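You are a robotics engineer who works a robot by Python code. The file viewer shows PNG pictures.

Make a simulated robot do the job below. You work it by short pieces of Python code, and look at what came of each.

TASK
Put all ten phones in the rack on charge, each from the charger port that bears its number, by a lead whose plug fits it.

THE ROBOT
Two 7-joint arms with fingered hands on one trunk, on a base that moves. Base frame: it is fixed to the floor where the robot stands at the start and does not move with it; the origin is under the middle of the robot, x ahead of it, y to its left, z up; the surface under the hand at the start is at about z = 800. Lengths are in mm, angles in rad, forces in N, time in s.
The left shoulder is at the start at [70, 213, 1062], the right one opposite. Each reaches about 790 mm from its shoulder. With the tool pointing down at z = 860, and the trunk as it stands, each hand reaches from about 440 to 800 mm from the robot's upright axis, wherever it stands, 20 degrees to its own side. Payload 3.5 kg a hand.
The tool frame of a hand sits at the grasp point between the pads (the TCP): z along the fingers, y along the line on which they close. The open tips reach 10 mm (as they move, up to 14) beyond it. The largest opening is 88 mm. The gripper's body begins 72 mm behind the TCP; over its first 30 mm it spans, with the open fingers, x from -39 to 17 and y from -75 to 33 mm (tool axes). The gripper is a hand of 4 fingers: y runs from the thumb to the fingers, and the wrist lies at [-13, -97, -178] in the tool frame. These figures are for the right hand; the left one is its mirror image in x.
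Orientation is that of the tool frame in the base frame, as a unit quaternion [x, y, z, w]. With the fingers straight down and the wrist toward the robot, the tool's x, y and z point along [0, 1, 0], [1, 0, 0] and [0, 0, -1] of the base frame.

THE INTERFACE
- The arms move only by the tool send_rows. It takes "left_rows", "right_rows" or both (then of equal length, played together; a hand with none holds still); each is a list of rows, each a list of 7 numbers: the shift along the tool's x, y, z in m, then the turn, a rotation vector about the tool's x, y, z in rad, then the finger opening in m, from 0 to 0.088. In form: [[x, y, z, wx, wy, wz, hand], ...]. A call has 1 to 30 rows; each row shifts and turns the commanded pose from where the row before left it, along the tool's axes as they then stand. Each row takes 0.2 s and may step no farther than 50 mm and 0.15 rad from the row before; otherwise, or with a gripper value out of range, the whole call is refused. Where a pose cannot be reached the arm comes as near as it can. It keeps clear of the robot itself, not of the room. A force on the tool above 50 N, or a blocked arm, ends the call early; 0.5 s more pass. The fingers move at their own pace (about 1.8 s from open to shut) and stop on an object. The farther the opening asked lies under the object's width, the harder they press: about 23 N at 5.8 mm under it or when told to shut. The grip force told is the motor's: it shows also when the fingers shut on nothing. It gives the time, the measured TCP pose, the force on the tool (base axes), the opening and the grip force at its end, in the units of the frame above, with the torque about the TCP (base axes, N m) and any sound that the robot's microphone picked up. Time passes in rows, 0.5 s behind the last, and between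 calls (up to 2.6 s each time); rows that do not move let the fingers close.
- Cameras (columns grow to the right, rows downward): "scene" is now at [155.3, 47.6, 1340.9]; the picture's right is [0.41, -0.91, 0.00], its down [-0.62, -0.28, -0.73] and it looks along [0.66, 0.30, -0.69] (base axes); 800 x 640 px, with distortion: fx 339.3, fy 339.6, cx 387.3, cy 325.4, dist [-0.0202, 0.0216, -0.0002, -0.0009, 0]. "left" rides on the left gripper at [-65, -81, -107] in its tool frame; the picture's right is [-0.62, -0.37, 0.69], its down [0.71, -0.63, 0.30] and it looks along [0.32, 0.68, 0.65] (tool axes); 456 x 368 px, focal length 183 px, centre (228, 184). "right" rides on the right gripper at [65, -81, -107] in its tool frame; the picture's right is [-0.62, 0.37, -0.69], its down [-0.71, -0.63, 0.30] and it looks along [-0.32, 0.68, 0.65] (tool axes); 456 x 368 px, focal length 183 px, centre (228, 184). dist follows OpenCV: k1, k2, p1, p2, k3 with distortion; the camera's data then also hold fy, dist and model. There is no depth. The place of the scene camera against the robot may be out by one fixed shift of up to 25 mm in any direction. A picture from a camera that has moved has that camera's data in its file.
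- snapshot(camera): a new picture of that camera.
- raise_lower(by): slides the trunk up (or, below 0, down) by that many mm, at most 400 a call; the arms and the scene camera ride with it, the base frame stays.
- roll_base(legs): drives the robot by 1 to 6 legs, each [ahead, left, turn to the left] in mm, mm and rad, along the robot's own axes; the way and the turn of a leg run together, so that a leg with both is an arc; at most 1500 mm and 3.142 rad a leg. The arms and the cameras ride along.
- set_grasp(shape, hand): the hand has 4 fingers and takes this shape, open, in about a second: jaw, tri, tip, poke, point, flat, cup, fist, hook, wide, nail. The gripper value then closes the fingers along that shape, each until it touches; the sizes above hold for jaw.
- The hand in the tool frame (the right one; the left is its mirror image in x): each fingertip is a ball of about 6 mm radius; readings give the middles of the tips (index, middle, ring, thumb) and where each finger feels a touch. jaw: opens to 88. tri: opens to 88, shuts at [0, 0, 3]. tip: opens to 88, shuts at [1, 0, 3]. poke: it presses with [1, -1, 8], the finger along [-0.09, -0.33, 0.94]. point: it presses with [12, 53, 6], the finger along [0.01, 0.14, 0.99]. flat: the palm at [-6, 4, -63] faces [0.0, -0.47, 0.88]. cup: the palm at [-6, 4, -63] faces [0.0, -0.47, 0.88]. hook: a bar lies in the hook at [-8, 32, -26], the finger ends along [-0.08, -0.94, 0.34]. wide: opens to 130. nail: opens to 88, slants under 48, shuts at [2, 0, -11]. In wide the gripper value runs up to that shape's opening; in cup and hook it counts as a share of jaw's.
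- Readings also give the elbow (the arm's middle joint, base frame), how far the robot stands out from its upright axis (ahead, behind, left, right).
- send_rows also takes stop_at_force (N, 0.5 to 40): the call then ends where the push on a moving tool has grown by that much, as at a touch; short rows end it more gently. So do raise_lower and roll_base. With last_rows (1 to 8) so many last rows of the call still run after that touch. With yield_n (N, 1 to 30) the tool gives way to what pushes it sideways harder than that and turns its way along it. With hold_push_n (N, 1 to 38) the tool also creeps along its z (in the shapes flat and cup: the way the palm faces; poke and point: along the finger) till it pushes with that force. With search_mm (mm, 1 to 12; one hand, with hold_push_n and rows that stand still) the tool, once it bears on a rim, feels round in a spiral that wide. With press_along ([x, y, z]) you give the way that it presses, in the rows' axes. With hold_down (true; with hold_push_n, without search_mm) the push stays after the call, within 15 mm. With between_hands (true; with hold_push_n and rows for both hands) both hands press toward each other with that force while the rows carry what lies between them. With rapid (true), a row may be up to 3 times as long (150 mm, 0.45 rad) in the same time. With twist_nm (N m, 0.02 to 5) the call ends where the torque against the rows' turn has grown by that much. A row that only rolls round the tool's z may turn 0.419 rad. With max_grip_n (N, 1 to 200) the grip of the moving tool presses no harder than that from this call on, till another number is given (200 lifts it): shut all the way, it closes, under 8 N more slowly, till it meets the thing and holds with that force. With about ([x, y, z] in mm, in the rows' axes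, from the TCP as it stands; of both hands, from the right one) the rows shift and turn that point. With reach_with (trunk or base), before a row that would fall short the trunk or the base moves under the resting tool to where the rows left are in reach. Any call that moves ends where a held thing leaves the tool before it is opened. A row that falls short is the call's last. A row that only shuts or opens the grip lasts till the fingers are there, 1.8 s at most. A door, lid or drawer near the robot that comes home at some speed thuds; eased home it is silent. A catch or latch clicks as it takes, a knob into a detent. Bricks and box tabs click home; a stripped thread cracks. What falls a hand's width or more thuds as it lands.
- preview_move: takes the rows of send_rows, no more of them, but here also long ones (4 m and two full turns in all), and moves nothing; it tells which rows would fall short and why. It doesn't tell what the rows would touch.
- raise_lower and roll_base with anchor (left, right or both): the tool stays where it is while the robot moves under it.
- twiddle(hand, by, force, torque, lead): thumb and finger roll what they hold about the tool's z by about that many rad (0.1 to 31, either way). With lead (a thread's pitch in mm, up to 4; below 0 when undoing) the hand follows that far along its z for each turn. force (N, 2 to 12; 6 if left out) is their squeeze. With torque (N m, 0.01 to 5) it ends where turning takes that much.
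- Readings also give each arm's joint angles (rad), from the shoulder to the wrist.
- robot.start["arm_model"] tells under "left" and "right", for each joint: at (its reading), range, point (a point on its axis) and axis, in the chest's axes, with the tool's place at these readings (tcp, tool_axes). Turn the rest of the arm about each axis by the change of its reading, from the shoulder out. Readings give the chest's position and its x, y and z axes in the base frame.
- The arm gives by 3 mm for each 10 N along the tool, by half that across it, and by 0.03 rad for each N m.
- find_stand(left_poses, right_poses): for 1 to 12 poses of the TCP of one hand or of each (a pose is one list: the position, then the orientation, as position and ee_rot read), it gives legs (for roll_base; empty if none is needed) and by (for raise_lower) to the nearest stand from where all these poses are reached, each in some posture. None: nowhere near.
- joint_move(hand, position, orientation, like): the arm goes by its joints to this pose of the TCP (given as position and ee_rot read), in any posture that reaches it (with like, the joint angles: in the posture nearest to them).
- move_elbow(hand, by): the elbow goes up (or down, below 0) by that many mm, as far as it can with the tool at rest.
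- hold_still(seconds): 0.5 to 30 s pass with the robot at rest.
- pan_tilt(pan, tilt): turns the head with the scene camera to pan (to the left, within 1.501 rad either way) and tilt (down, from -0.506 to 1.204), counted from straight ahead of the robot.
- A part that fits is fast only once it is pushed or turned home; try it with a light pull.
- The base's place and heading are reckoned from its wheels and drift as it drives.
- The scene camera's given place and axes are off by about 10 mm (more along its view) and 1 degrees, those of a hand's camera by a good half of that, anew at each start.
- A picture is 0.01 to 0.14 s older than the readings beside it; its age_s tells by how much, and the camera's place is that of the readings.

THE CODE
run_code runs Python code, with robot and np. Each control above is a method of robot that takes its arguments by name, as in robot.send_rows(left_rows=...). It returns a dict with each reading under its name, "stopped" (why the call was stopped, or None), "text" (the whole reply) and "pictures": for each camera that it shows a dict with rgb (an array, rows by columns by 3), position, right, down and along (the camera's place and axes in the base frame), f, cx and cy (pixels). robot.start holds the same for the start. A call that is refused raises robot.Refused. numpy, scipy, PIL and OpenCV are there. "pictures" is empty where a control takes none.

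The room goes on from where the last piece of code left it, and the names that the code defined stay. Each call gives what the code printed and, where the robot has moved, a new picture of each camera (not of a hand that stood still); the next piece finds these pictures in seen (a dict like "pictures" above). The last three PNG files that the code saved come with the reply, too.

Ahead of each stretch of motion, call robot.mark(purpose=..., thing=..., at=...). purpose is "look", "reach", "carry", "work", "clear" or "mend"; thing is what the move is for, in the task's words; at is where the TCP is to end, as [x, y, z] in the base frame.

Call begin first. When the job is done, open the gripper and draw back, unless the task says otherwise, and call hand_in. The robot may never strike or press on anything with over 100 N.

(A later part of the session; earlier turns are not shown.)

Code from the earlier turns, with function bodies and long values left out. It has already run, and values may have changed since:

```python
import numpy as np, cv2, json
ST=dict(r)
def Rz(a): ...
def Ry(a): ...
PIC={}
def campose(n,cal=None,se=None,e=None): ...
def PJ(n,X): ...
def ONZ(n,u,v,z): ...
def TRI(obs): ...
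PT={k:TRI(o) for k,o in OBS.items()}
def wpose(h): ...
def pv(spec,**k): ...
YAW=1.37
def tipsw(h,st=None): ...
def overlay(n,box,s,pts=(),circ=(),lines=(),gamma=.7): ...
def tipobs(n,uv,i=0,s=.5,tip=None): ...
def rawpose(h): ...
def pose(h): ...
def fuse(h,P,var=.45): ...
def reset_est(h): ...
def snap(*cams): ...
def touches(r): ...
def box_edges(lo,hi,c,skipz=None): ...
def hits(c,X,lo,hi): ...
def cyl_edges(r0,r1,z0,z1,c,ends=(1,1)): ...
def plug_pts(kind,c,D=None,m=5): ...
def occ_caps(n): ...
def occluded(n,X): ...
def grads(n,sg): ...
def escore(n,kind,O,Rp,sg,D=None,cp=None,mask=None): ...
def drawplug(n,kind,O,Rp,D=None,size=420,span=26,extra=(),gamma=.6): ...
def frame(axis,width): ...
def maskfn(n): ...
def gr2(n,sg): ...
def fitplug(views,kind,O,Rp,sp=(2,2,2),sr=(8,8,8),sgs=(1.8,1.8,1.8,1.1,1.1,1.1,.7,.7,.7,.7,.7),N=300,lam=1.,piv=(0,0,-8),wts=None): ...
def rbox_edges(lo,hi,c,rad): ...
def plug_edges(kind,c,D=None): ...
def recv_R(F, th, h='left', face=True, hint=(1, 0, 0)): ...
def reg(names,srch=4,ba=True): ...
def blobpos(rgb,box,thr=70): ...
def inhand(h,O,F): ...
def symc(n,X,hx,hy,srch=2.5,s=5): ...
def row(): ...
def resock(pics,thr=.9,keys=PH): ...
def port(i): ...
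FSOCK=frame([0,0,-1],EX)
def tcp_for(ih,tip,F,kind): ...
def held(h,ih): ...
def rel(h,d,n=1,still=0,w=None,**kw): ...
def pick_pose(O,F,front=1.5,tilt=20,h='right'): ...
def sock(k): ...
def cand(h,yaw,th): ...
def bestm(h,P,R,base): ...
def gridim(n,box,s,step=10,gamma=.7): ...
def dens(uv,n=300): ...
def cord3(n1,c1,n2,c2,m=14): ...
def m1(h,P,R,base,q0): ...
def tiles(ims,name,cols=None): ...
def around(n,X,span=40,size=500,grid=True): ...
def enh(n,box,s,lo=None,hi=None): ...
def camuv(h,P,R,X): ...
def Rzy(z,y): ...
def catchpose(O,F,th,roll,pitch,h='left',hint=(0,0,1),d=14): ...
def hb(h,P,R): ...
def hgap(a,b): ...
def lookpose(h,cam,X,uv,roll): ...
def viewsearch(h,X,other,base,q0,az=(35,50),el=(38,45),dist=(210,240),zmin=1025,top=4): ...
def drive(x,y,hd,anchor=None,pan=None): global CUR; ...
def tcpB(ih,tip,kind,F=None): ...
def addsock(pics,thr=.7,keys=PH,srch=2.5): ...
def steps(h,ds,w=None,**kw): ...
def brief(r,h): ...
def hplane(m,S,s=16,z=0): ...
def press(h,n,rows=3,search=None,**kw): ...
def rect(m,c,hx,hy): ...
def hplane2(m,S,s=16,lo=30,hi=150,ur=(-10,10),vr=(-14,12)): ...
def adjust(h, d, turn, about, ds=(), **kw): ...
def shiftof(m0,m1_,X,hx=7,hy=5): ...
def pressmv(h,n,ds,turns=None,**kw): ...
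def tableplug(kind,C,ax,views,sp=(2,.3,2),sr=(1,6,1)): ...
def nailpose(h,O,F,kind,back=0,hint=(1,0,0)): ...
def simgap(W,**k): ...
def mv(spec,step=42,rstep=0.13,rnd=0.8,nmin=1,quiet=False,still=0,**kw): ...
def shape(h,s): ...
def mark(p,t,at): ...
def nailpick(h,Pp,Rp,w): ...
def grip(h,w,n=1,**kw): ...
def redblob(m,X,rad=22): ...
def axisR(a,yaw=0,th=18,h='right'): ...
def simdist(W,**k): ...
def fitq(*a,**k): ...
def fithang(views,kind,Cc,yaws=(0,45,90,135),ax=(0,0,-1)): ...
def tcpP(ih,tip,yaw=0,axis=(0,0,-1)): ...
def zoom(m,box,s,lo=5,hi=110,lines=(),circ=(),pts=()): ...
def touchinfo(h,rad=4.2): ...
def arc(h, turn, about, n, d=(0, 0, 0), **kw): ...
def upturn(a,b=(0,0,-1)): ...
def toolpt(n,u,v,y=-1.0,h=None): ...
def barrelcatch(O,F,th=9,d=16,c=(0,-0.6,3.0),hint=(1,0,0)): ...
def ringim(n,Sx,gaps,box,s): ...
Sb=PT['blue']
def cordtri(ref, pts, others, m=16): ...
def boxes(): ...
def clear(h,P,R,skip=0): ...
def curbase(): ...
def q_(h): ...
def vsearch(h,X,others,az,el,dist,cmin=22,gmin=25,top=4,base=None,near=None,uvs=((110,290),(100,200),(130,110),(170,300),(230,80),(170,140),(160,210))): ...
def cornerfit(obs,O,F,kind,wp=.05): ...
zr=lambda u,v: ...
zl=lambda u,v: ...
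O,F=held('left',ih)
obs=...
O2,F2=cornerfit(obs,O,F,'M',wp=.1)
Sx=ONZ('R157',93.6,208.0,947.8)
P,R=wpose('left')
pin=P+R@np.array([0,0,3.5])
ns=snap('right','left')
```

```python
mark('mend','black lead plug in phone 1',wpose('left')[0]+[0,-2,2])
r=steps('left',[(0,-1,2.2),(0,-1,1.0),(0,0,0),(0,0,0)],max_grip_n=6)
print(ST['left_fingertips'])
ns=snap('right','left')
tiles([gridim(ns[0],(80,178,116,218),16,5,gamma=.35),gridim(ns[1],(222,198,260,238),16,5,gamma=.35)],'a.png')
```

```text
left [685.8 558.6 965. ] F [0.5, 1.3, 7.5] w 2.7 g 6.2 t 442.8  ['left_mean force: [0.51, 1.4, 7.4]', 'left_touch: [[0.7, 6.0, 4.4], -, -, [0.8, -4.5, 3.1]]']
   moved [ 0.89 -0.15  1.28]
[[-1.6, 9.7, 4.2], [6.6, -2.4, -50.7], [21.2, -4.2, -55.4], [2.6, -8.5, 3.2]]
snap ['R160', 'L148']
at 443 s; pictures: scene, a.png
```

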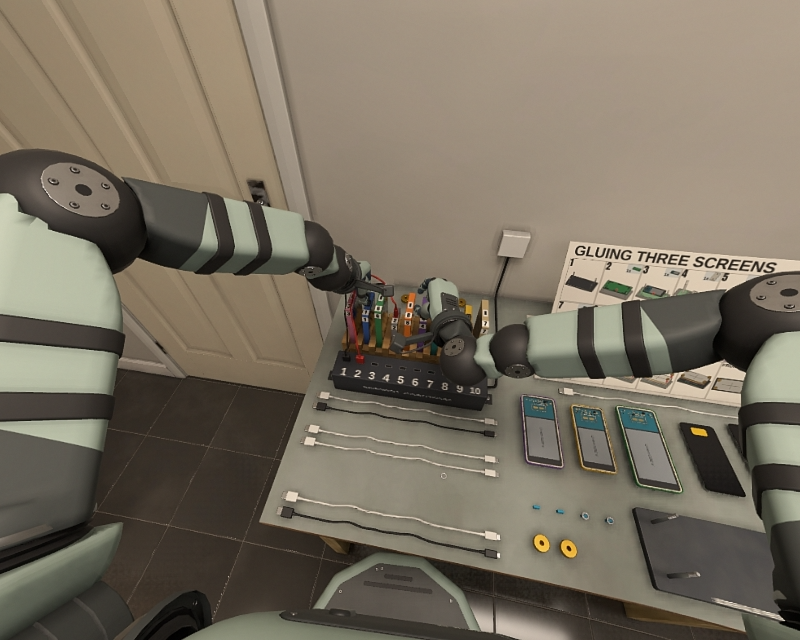

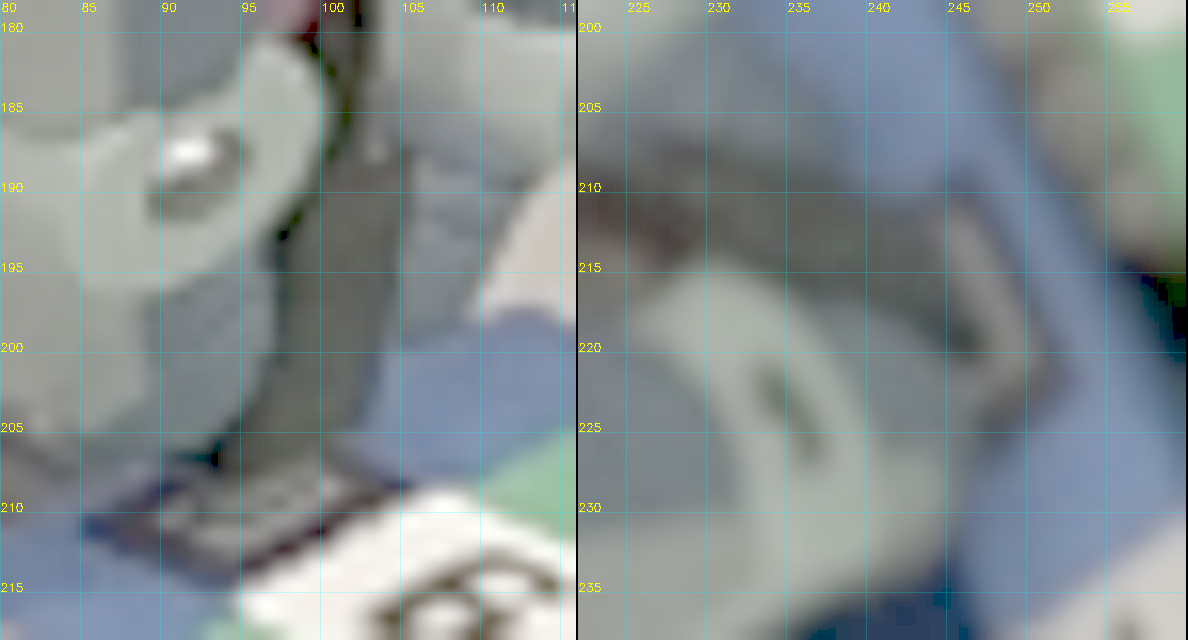

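```python
mark('work','black lead plug into phone 1',wpose('left')[0]+[0,-2,-3])
r=pressmv('left',8,[(0,-0.8,0),(0,-0.7,0),(0,0,0),(0,0,0)],max_grip_n=8.5)
print(ST['left_fingertips'])
ns=snap('right','left')
tiles([gridim(ns[0],(80,178,116,218),16,5,gamma=.35),gridim(ns[1],(222,198,260,238),16,5,gamma=.35)],'a.png')
```

```text
left [684.9 556.5 964.1] F [0.0, 0.8, 7.9] w 2.9 g 7.9 t 443.7  ['left_mean force: [0.66, 1.22, 7.7]', 'left_touch: [[-0.2, 6.1, 4.0], -, -, [2.0, -4.7, 3.2]]']
   moved [-0.63 -1.73 -0.32]
[[-1.6, 9.7, 4.2], [6.6, -2.4, -50.7], [21.2, -4.2, -55.4], [2.6, -8.5, 3.2]]
snap ['R161', 'L149']
at 444 s; pictures: scene, a.png
```

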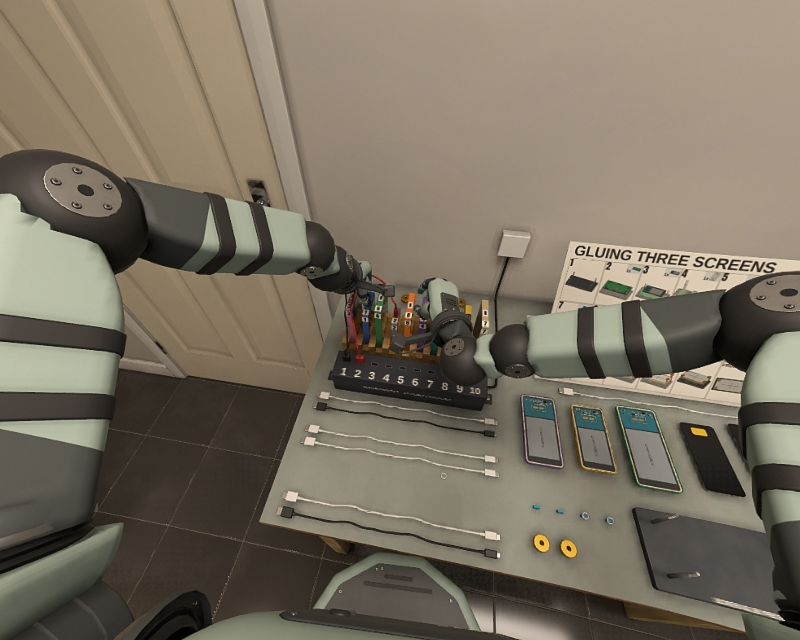

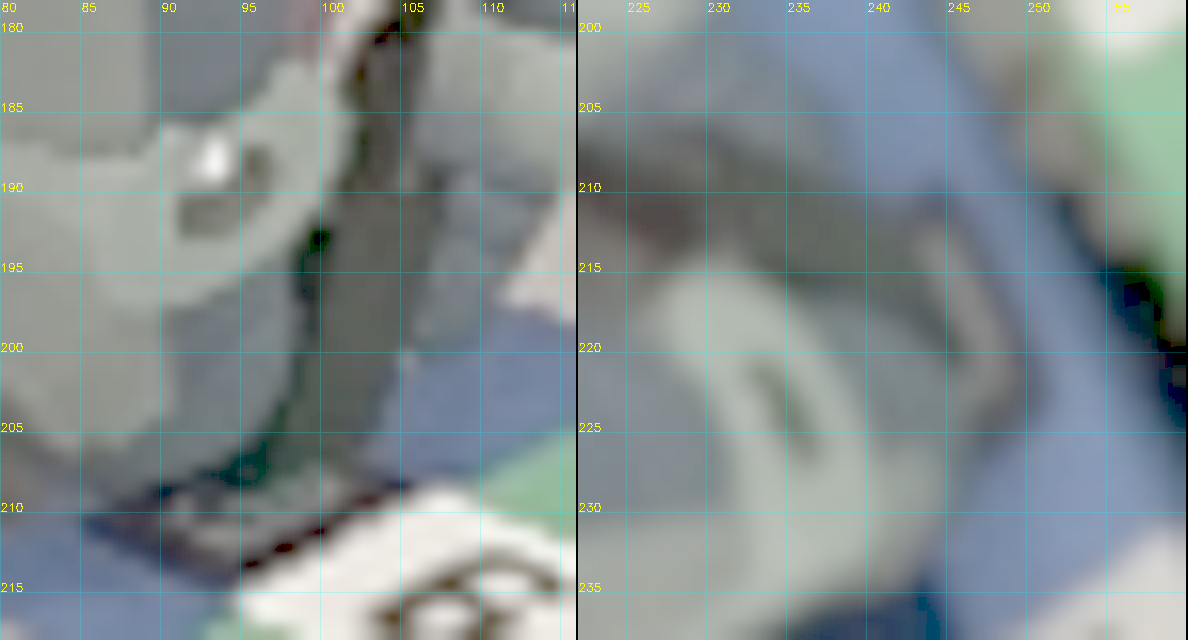

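```python
r=pressmv('left',14.5,[(-0.4,-0.3,0),(-0.3,0,0),(0,0,0),(0,0,0)],max_grip_n=11.5)
print(ST['left_fingertips'])
ns=snap('right','left')
tiles([gridim(ns[0],(80,178,116,218),16,5,gamma=.35),gridim(ns[1],(222,198,260,238),16,5,gamma=.35)],'a.png')
```

```text
left [684.7 556.1 960.1] F [-0.9, 1.4, 10.1] w 2.9 g 11.2 t 444.7  ['left_mean force: [0.43, 1.12, 10.54]', 'left_touch: [[0.2, 6.2, 2.7], -, -, [2.1, -4.9, 2.2]]']
   moved [-0.04  0.07 -4.07]
[[-1.6, 9.7, 4.2], [6.6, -2.4, -50.7], [21.2, -4.2, -55.4], [2.5, -7.3, 2.6]]
snap ['R162', 'L150']
at 445 s; pictures: scene, left, a.png
```

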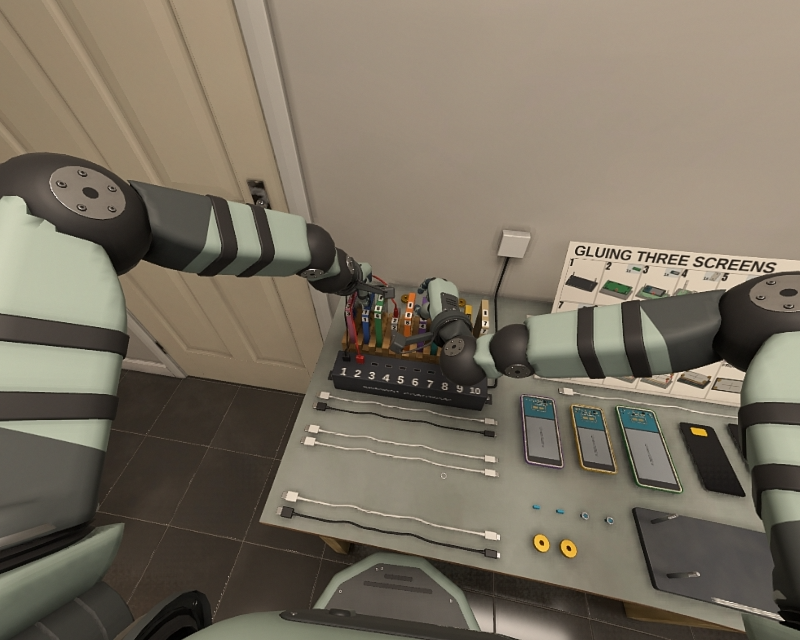

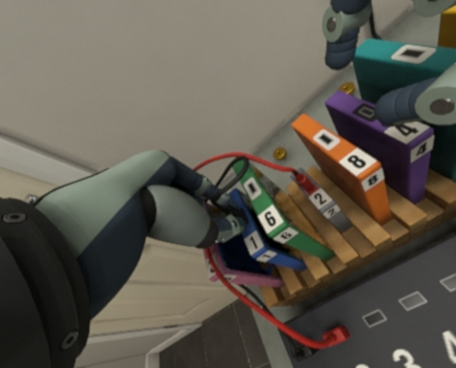

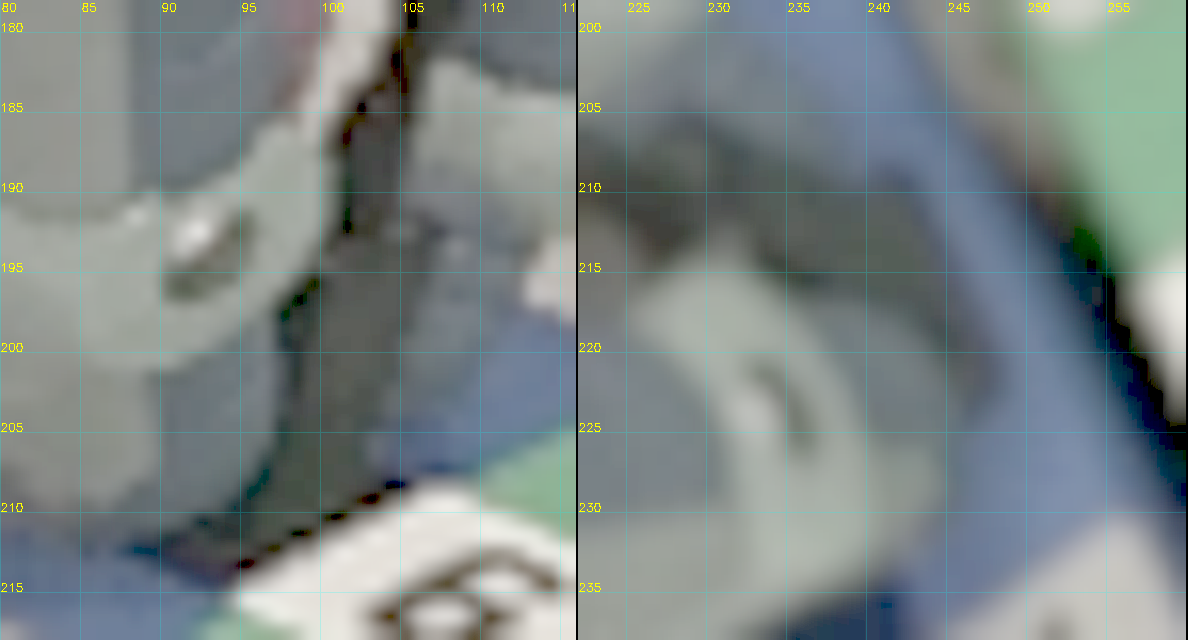

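```python
r=pressmv('left',14.5,[(0,0,0),(0,0,0),(0,0,0),(0,0,0)])
print(ST['left_fingertips'])
ns=snap('right','left')
tiles([gridim(ns[0],(80,178,116,218),16,5,gamma=.35),gridim(ns[1],(222,198,260,238),16,5,gamma=.35)],'a.png')
```

```text
left [685.3 557.  958.3] F [-0.2, 1.8, 14.3] w 2.5 g 11.3 t 445.7  ['left_mean force: [0.16, 0.65, 11.91]', 'left_touch: [[-0.4, 6.4, 4.8], -, -, [1.2, -5.5, 4.5]]']
   moved [ 0.55  1.14 -1.56]
[[-1.6, 9.7, 4.2], [6.6, -2.4, -50.7], [21.2, -4.2, -55.4], [2.5, -7.3, 2.6]]
snap ['R163', 'L151']
at 446 s; pictures: scene, a.png
```

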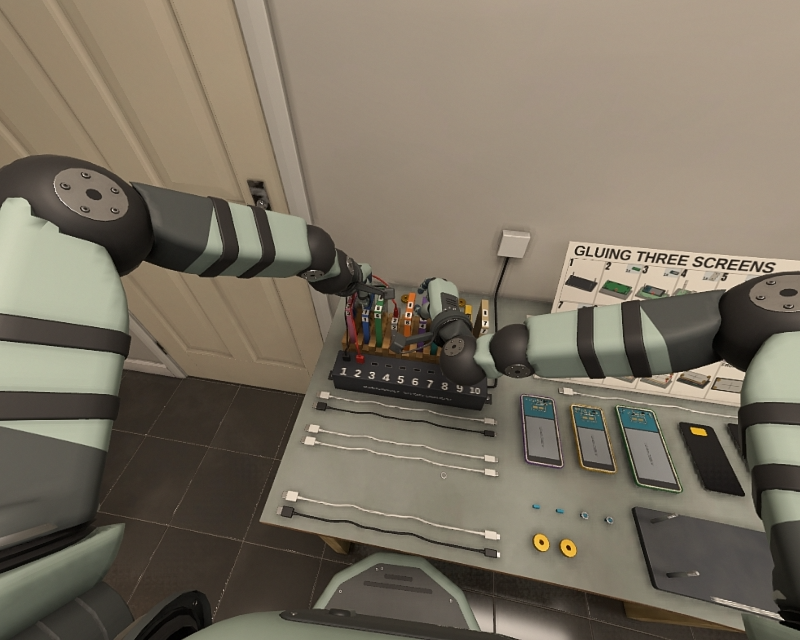

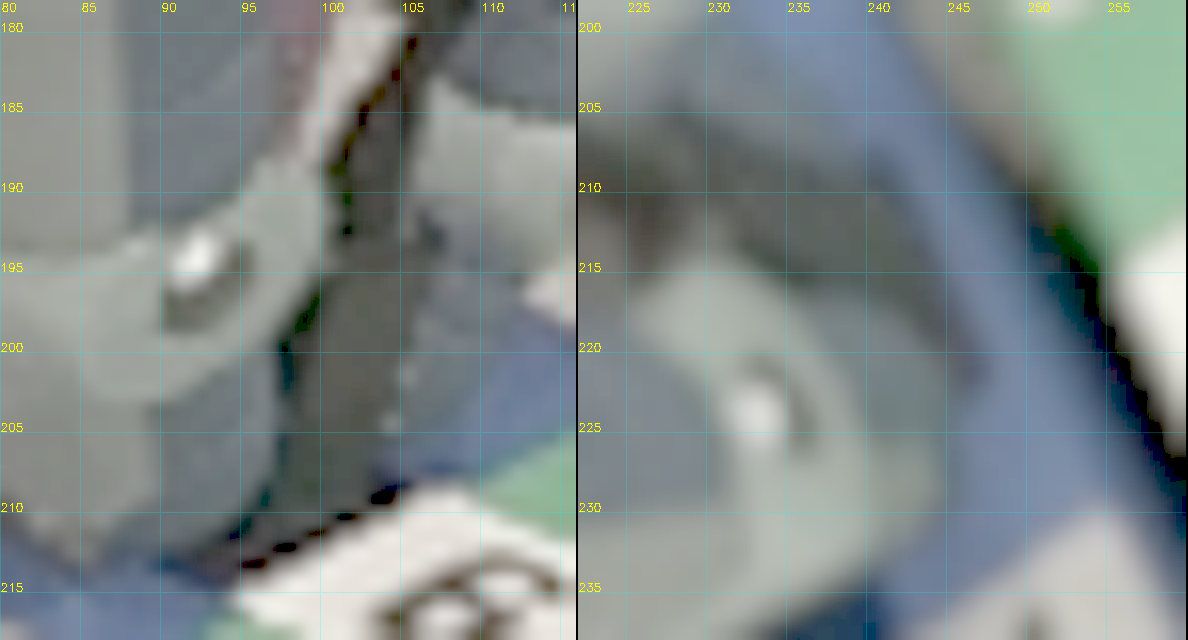

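```python
mark('work','black lead plug into phone 1',[685.5,556,977])
r=steps('left',[(0,0,4),(0,0,0)])
r=grip('left',15,1)
P,R=wpose('left')
r=steps('left',[(0,0,(977-P[2])/2)]*2+[(0,0,0)],w=15)
ns=snap('right','left');T=tipsw('left');P,R=wpose('left')
O,F=Sb+[0,-1.5,0],FSOCK
tiles([drawplug(n,'M',O,F,size=560,gamma=.4,extra=[(T[0],5.5),(T[3],5.5),(P+R@[-0.5,-0.3,3],.5)]) for n in ns],'a.png');print(T[[0,3]].mean(0))
```

```text
left [685.5 555.8 959.8] F [1.0, 0.9, 7.5] w 2.2 g 11.7 t 446.3  ['left_touch: [[0.5, 6.0, 3.9], -, -, [1.5, -3.9, 3.1]]']
   moved [ 0.67 -0.4   1.15]
left [685.5 555.8 959.8] F [0.3, 0.8, -0.1] w 15.7 g 0.1 t 448.4  ['left_mean force: [0.02, 0.18, 0.02]']
   tips [[-0.1, 13.7, 3.9], [7.1, -2.8, -41.6], [20.9, -5.9, -45.6], [-0.7, -15.9, 1.9]]
left [685.1 556.5 971.1] F [0.0, -0.6, 0.2] w 15.7 g 0.2 t 449.3  []
   moved [-0.4  0.7 11.3]
snap ['R164', 'L152']
[682.79 555.14 968.57]
at 449 s; pictures: scene, left, a.png
```

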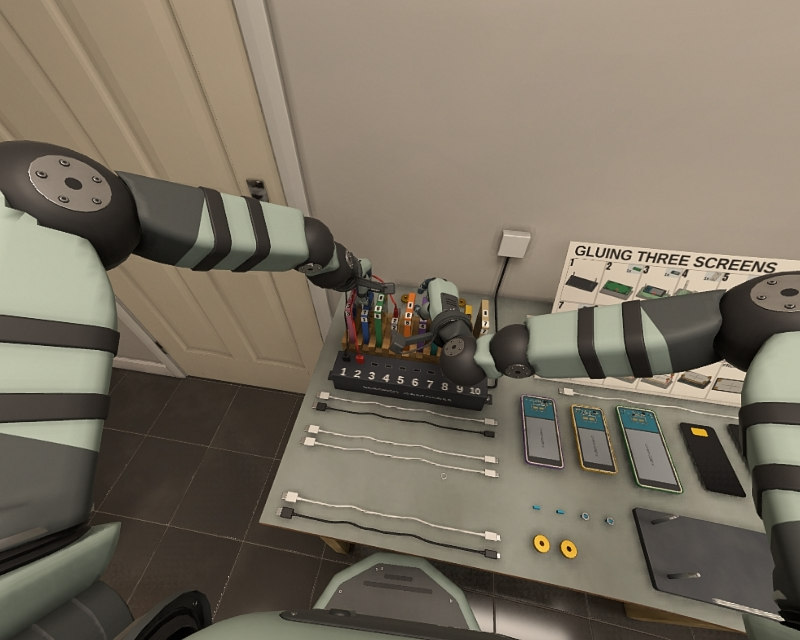

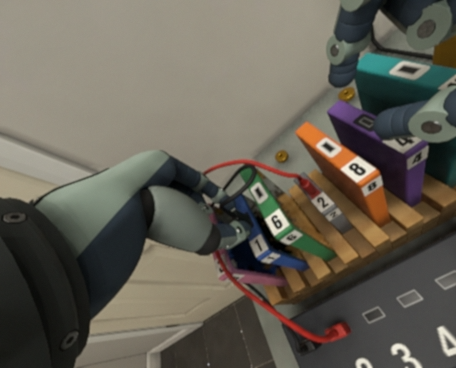

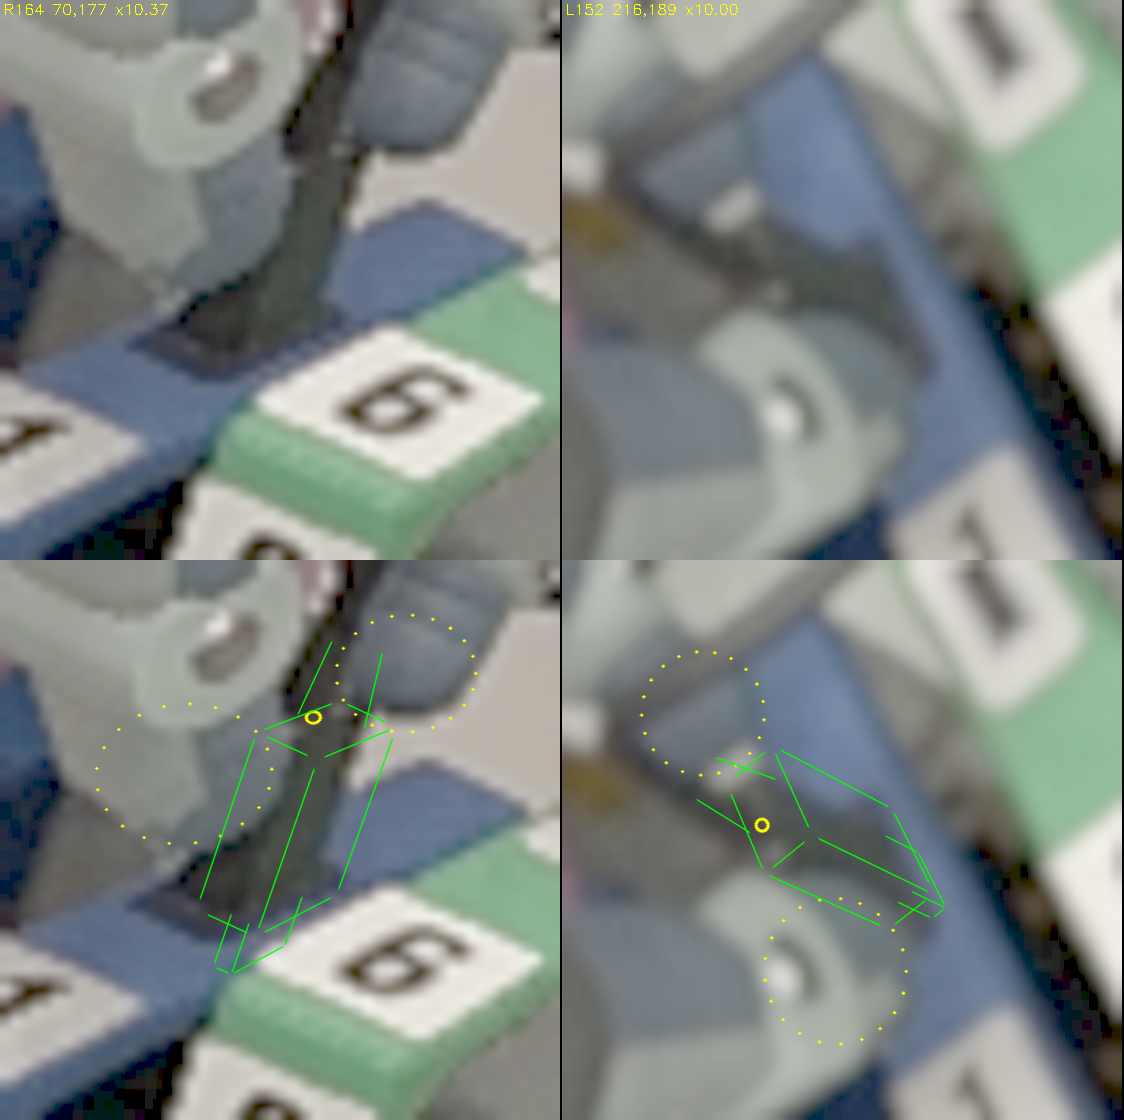

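```python
tiles([gridim(ns[0],(84,172,120,216),18,5,gamma=.35),gridim(ns[1],(218,196,258,236),18,5,gamma=.35)],'a.png')
Sx=ONZ('R164',93.0,210.3,947.8);print(Sx,PJ('R164',Sx+[0,0,19]),PJ('R164',Sx+[0,0,25]),PJ('L152',Sx+[0,0,19]),PJ('L152',Sx+[0,0,25]),PJ('L152',Sx))
```

```text
[684.52 556.42 947.8 ] [ 99.01 192.84] [100.97 187.14] [235.73 216.09] [231.3 214. ] [248.39 222.06]
at 449 s; pictures: a.png
```

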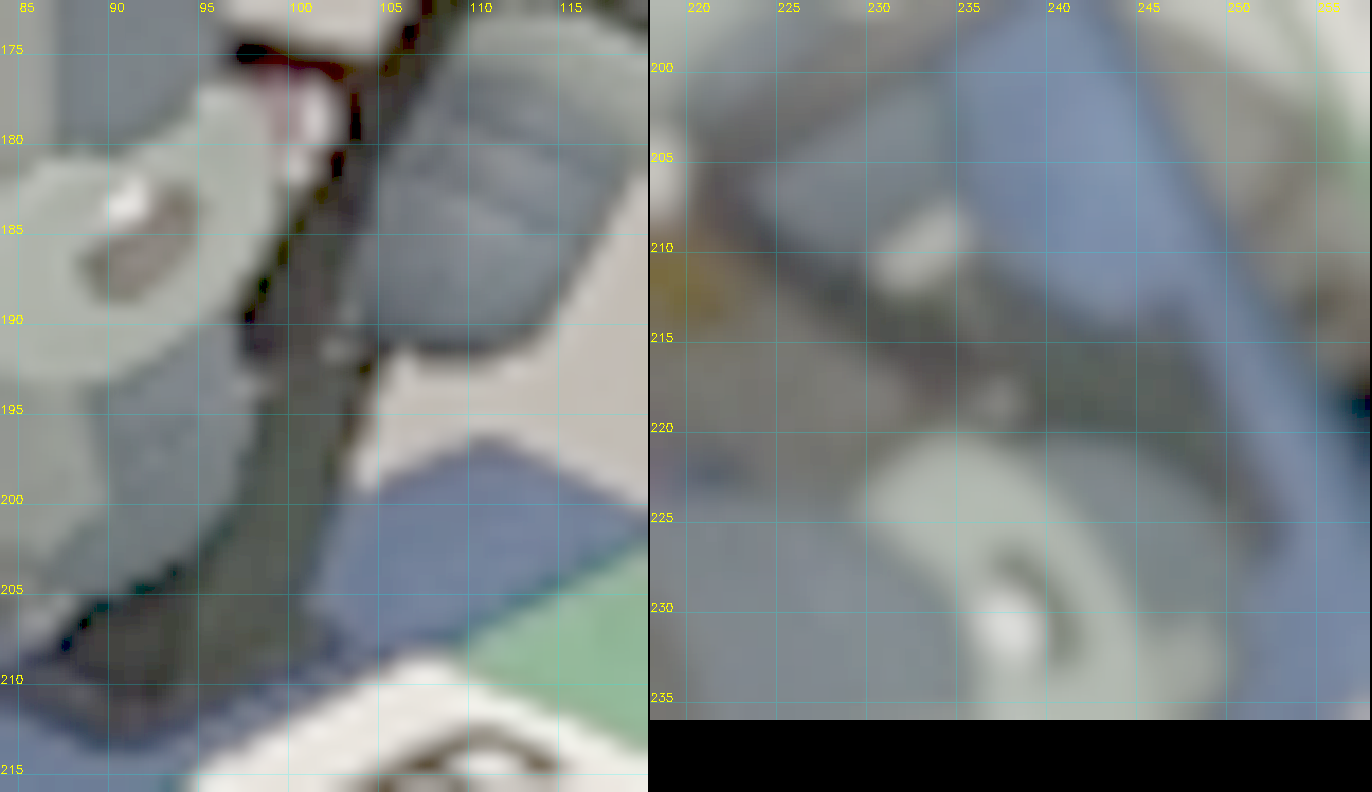

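```python
bb=TRI({'R164':(100,191.7),'L152':(234.6,215.6)});print(bb)
P,R=wpose('left');d=bb+[0,0,5.8]-(P+R@np.array([-0.4,-0.5,3]));print(d)
r=steps('left',[d,(0,0,0)],w=15)
r=grip('left',0,2,max_grip_n=8)
ns=snap('right','left')
tiles([gridim(ns[0],(84,172,120,216),16,5,gamma=.35),gridim(ns[1],(218,196,258,236),16,5,gamma=.35)],'a.png')
```

```text
[684.79 556.36 968.07]
[1.4  1.18 5.36]
left [686.1 557.  977.6] F [-0.1, 1.0, -0.7] w 15.7 g 0.0 t 450.0  []
   moved [2.42 1.04 6.14]
left [686.1 557.  977.6] F [1.1, -0.6, 1.8] w 0.1 g 8.3 t 451.7  ['left_mean force: [0.08, 0.05, 0.6]', 'left_touch: [[-0.9, 2.3, 4.0], -, -, [0.2, -3.0, 2.9]]']
   tips [[-1.0, 5.0, 4.7], [6.9, -3.1, -46.1], [20.5, -6.4, -51.1], [0.0, -7.1, 2.8]]
snap ['R165', 'L153']
at 452 s; pictures: scene, left, a.png
```

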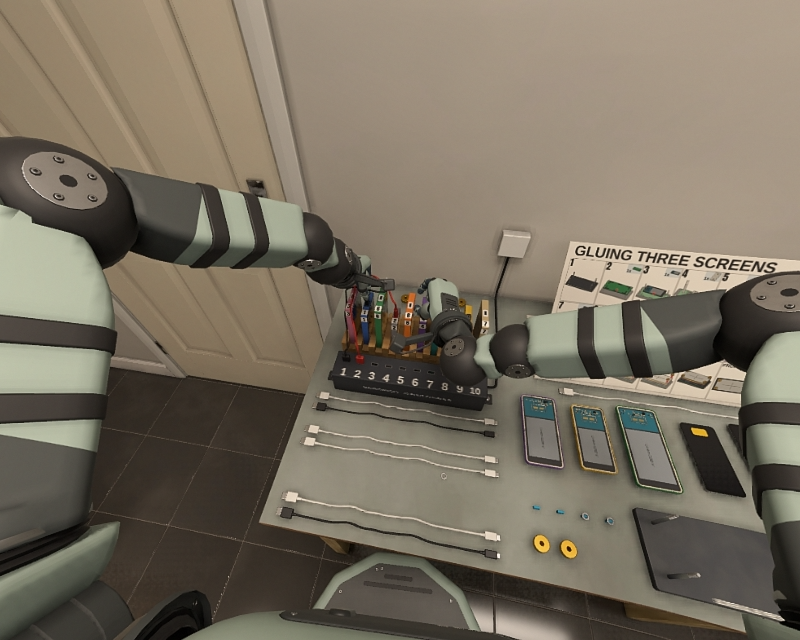

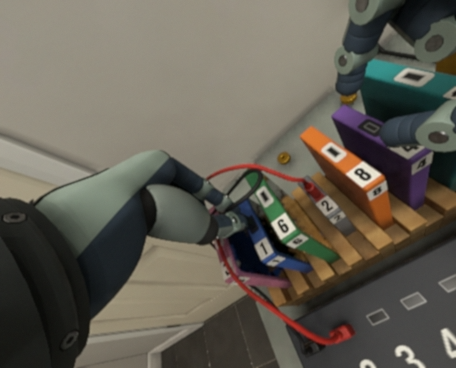

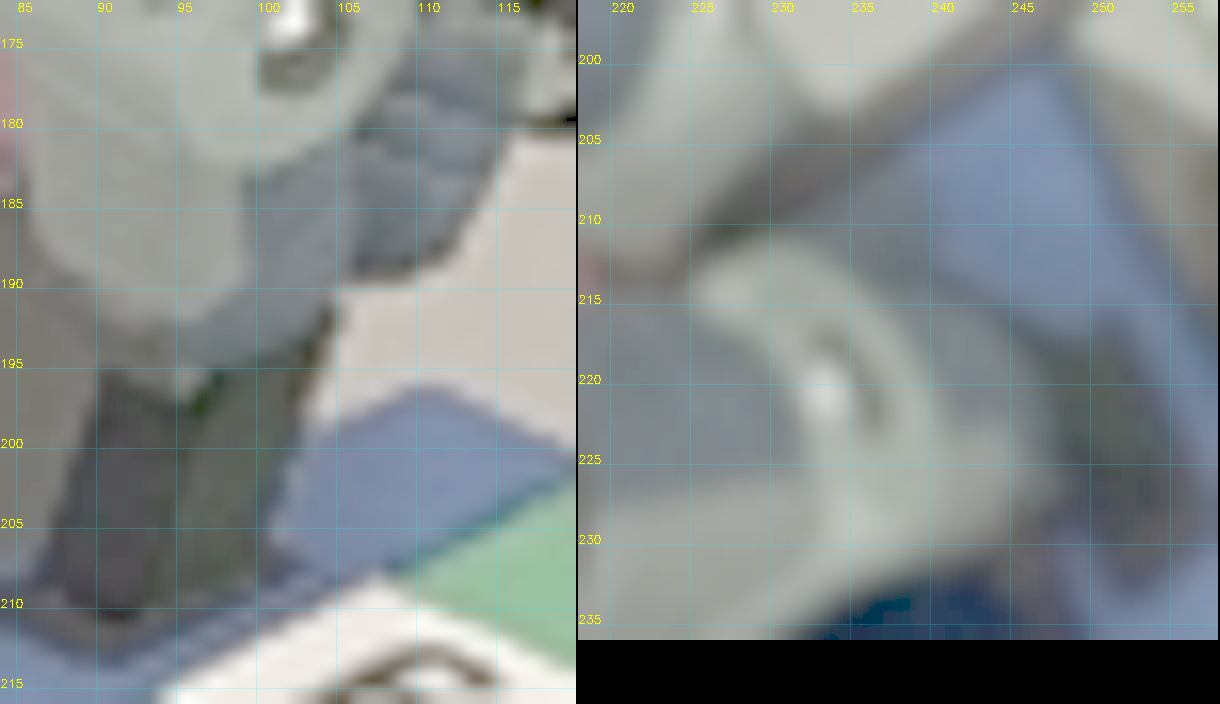

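```python
r=pressmv('left',15.5,[(-0.4,0.2,0),(-0.3,0.2,0),(0,0,0),(0,0,0),(0,0,0)])
print(ST['left_fingertips'])
ns=snap('right','left')
tiles([gridim('R165',(84,172,120,216),16,5,gamma=.35),gridim(ns[0],(84,172,120,216),16,5,gamma=.35),gridim(ns[1],(218,196,258,236),16,5,gamma=.35)],'a.png')
```

```text
left [683.6 554.6 973.4] F [-5.2, -2.1, 16.1] w 0.1 g 8.4 t 453.2  ['left_mean force: [-4.05, -1.16, 13.28]', 'left_touch: [-, -, -, [3.9, -1.0, 5.4]]']
   moved [-1.87 -1.8  -3.93]
[[-2.1, -1.6, 1.3], [7.1, -2.4, -48.9], [21.5, -4.3, -54.9], [4.7, -1.0, 0.8]]
snap ['R166', 'L154']
at 453 s; pictures: scene, a.png
```

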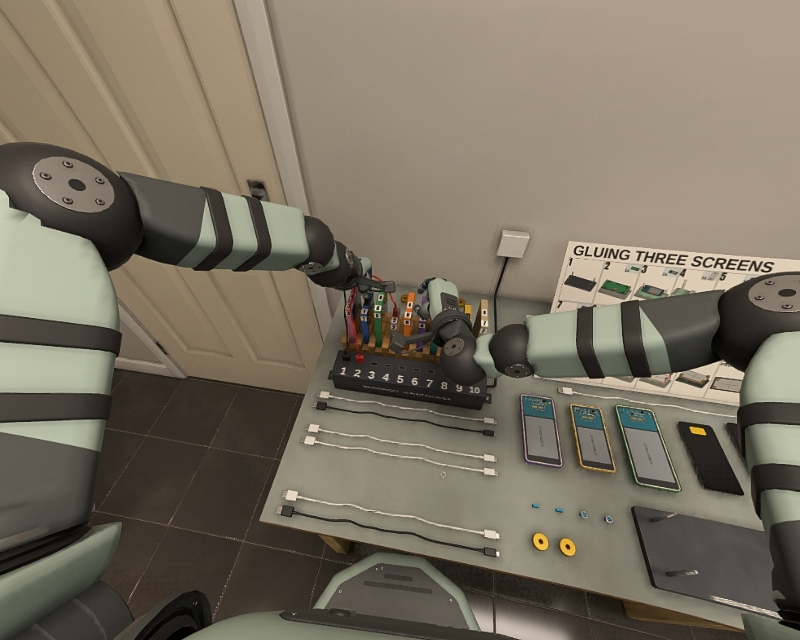

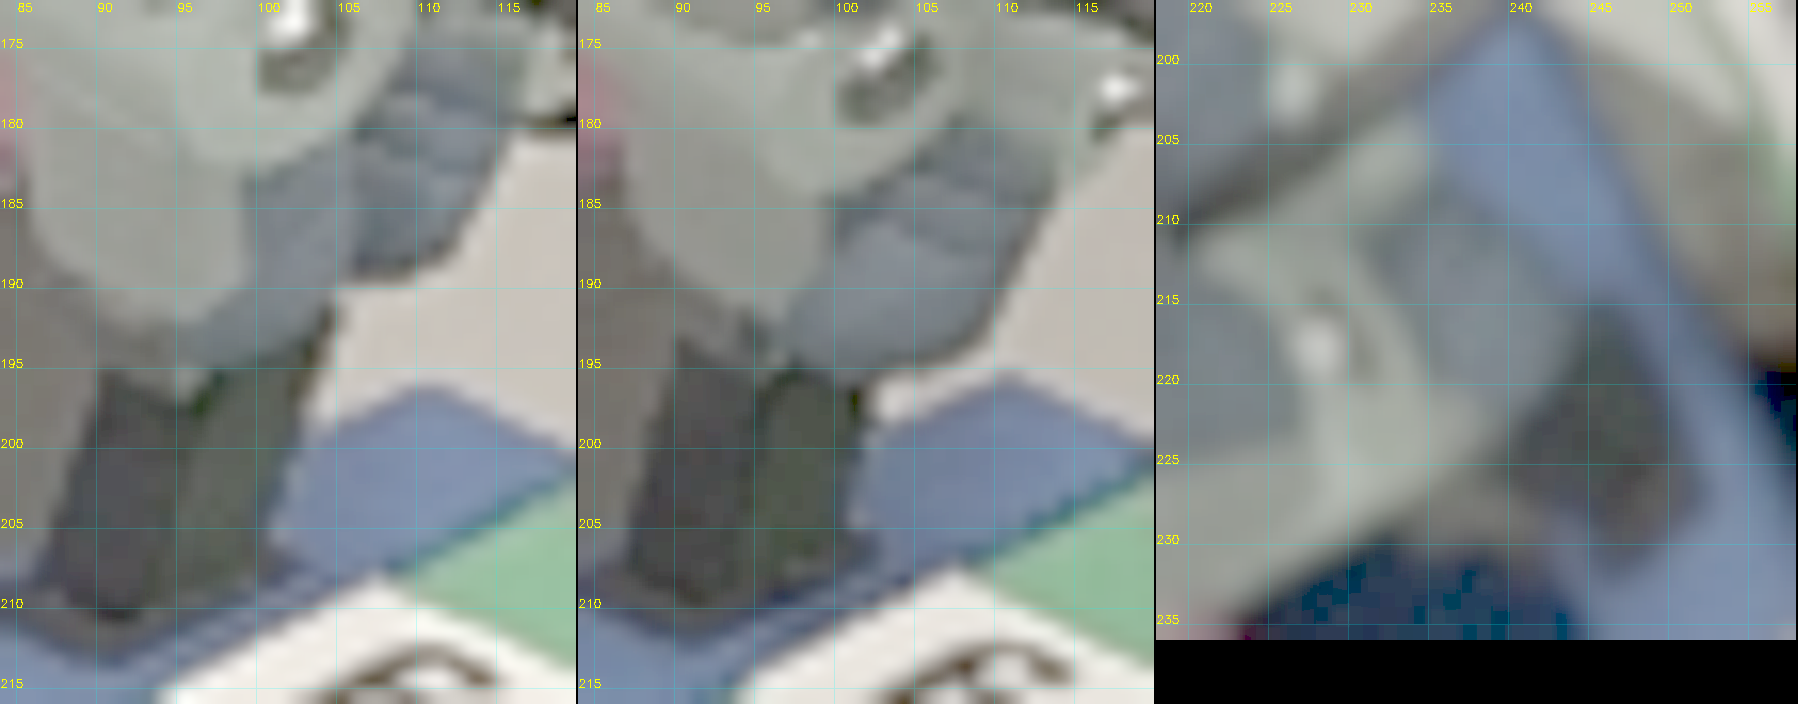

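```python
mark('clear','black lead plug in phone 1',wpose('left')[0]+[0,0,10])
r=steps('left',[(0,0,5),(0,0,5),(0,0,1)])
r=grip('left',16,1)
ns=snap('right','left')
L=[]
for n in PIC:
    if PIC[n]['cam']=='scene': continue
    R,t=campose(n);v=(Sb+[0,0,10]-t)@R
    if 40<v[2]<260 and abs(v[0]/v[2])<1.1 and abs(v[1]/v[2])<.9 and n[0]=='R': L.append((n,round(v[2]),round(np.degrees(np.arcsin((t-Sb)[2]/np.linalg.norm(t-Sb))))))
print(L)
```

```text
left [684.1 555.6 975.7] F [-1.1, -0.9, -1.1] w 0.1 g 8.3 t 454.1  []
   moved [0.62 1.41 1.87]
left [684.1 555.6 975.7] F [0.3, -0.3, -0.6] w 18.5 g 0.0 t 455.4  ['left_mean force: [-0.74, -0.62, -0.28]']
   tips [[-1.0, 14.4, 2.3], [8.4, -3.6, -39.9], [20.8, -5.7, -45.8], [-0.4, -15.3, 2.6]]
snap ['R167', 'L155']
[('R2', 198, 37), ('R31', 257, 24), ('R32', 238, 26), ('R33', 237, 26), ('R34', 237, 26), ('R35', 238, 26), ('R36', 238, 26), ('R37', 238, 26), ('R38', 254, 25), ('R39', 254, 25), ('R40', 228, 14), ('R41', 229, 14), ('R42', 229, 14), ('R43', 229, 14), ('R44', 229, 14), ('R45', 229, 14), ('R46', 229, 14), ('R47', 229, 14), ('R48', 229, 14), ('R49', 238, 12), ('R59', 188, 32), ('R60', 201, 26), ('R61', 208, 28), ('R62', 207, 28), ('R63', 207, 28), ('R67', 206, 38), ('R68', 206, 38), ('R69', 206, 38), ('R70', 206, 38), ('R71', 206, 38), ('R72', 206, 38), ('R73', 206, 38), ('R74', 206, 38), ('R75', 206, 38), ('R78', 250, 23), ('R80', 240, 16), ('R81', 240, 16), ('R82', 240, 16), ('R83', 240, 16), ('R84', 240, 16), ('R85', 240, 16), ('R86', 233, 15), ('R87', 233, 15), ('R96', 249, 31), ('R97', 250, 31), ('R98', 250, 31), ('R99', 171, 60), ('R100', 124, 52), ('R101', 120, 50), ('R102', 117, 47), ('R103', 115, 47), ('R104', 116, 46), ('R105', 126, 56), ('R106', 121, 54), ('R107', 122, 52), ('R108', 118, 50), ('R109', 123, 53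), ('R110', 124, 53), ('R111', 162, 61), ('R112', 161, 66), ('R113', 127, 46), ('R114', 124, 44), ('R115', 124, 44), ('R116', 122, 42), ('R117', 123, 43), ('R118', 106, 51), ('R119', 103, 49), ('R120', 125, 51), ('R121', 121, 45), ('R122', 119, 46), ('R123', 120, 47), ('R124', 120, 47), ('R125', 120, 47), ('R126', 141, 56), ('R131', 234, 23), ('R132', 233, 24), ('R133', 232, 24), ('R134', 128, 56), ('R135', 128, 56), ('R136', 124, 54), ('R137', 122, 53), ('R138', 118, 51), ('R139', 124, 53), ('R140', 130, 54), ('R141', 127, 55), ('R142', 127, 55), ('R143', 127, 55), ('R144', 126, 54), ('R145', 118, 52), ('R146', 118, 52), ('R147', 126, 55), ('R148', 124, 54), ('R149', 125, 54), ('R150', 122, 53), ('R151', 124, 53), ('R152', 184, 56), ('R153', 170, 32), ('R154', 170, 32), ('R155', 170, 32), ('R156', 170, 32), ('R157', 170, 32), ('R158', 170, 32), ('R159', 170, 32), ('R160', 170, 32), ('R161', 170, 32), ('R162', 170, 32), ('R163', 170, 32), ('R164', 170, 33), ('R165', 170, 33), ('R166', 170, 33), ('R167', 170, 33)]
at 455 s; pictures: scene, left
```

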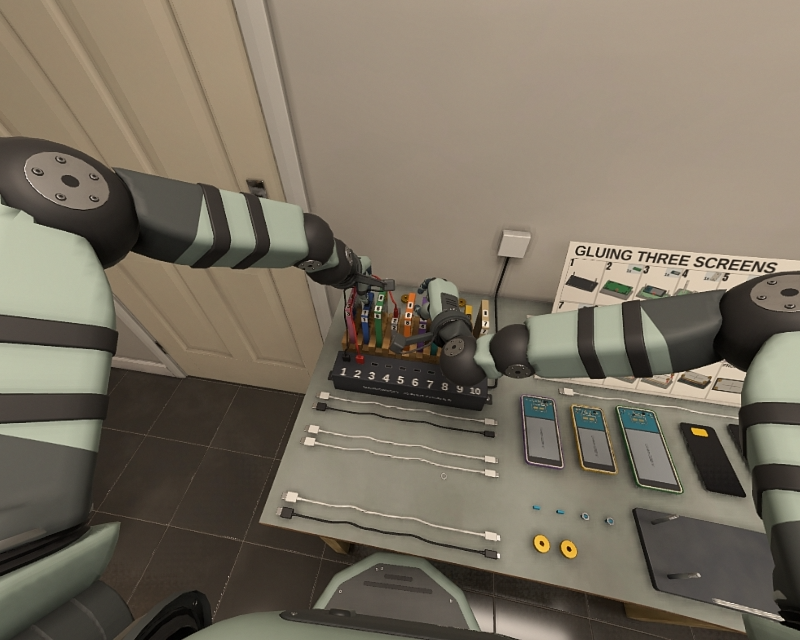

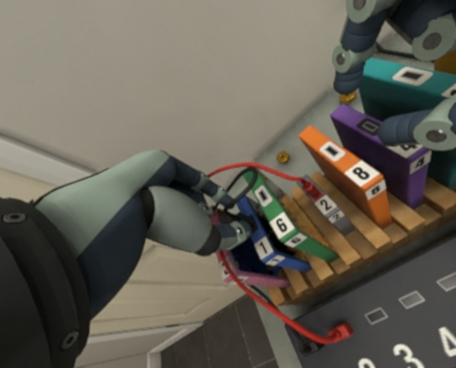

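```python
tiles([drawplug(n,'M',Sb,FSOCK,size=380,gamma=.38,span=20) for n in ['R75','R96','R101','R104','R167']],'a.png')
```

```text
at 455 s; pictures: a.png
```

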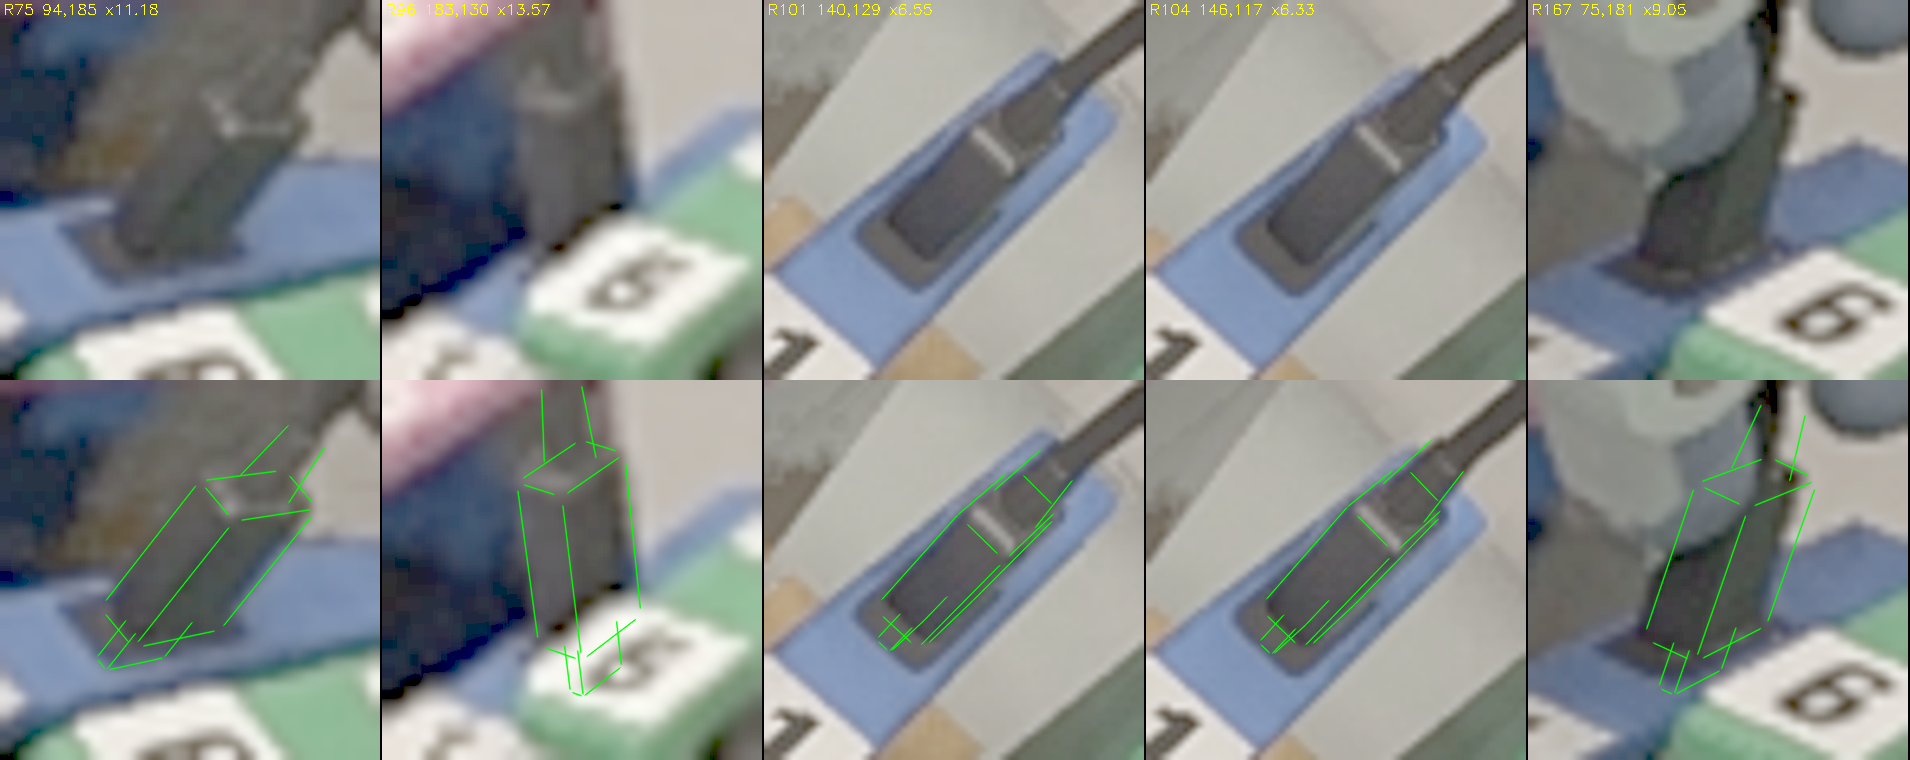

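```python
def flatR(h,th): # pinch along y, wrist on the hand's own side, leaning away by th
    y=Rz(YAW)@[0,-1 if h=='left' else 1,0];return Rzy([0,0,-1],y)@Ry(-th if h=='left' else th)
cb=curbase();print(cb)
for h in('left','right'):
  for base in ([cb[0],cb[1],cb[2],cb[3]],[80,388,cb[2],-10],[80,388,cb[2],-24],[80,388,cb[2],20],[80,388,cb[2]+60,cb[3]],[80,388,cb[2]-80,cb[3]]):
    row=[]
    for th in (0,8,16,24):
        R=flatR(h,th);o=[]
        for k in ('blue','orange','beige'):
            b=bestm(h,PT[k]+[0,0,17],R,base);o.append(round(float(b[0]['margin']),2) if b else None)
        row.append(o)
    print(h,np.round(base).tolist(),row)
print(flatR('left',10)[:,2],flatR('right',10)[:,2])
```

```text
[np.float64(82.9), np.float64(388.2), np.float64(1208.6), np.float64(5.901465289847479)]
left [83.0, 388.0, 1209.0, 6.0] [[0.58, 0.43, None], [None, None, None], [None, None, None], [None, None, None]]
left [80.0, 388.0, 1209.0, -10.0] [[0.9, 0.79, 0.57], [0.87, 0.77, 0.49], [0.62, 0.71, 0.19], [0.2, 0.27, None]]
left [80.0, 388.0, 1209.0, -24.0] [[0.73, 0.74, 0.95], [0.81, 0.83, 0.89], [0.79, 0.9, 0.83], [0.57, 0.7, 0.73]]
left [80.0, 388.0, 1209.0, 20.0] [[None, None, None], [None, None, None], [None, None, None], [None, None, None]]
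left [80.0, 388.0, 1269.0, 6.0] [[0.43, 0.37, None], [None, None, None], [None, None, None], [None, None, None]]
left [80.0, 388.0, 1129.0, 6.0] [[0.59, 0.43, None], [None, None, None], [None, None, None], [None, None, None]]
right [83.0, 388.0, 1209.0, 6.0] [[None, 0.41, 0.69], [None, 0.3, 0.66], [None, None, 0.41], [None, None, None]]
right [80.0, 388.0, 1209.0, -10.0] [[None, None, None], [None, None, None], [None, None, None], [None, None, None]]
right [80.0, 388.0, 1209.0, -24.0] [[None, None, None], [None, None, None], [None, None, None], [None, None, None]]
right [80.0, 388.0, 1209.0, 20.0] [[0.59, 0.81, 0.82], [0.52, 0.76, 0.92], [0.21, 0.71, 0.82], [None, 0.46, 0.6]]
right [80.0, 388.0, 1269.0, 6.0] [[None, 0.36, 0.67], [None, None, 0.63], [None, None, None], [None, None, None]]
right [80.0, 388.0, 1129.0, 6.0] [[None, 0.41, 0.71], [None, 0.3, 0.67], [None, None, 0.41], [None, None, None]]
[-0.17 -0.   -0.98] [-0.17 -0.   -0.98]
at 455 s; pictures: none, as the robot has not moved
```

```python
s_=snap('scene')
tiles([gridim('R167',(40,120,190,250),6.3,10,gamma=.5),gridim('L155',(195,150,315,270),6.8,10,gamma=.5)],'a.png')
tiles([gridim(s_[0],(340,265,410,335),10,10,gamma=.5)],'b.png')
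```

```text
snap ['S101']
at 455 s; pictures: a.png, b.png
```

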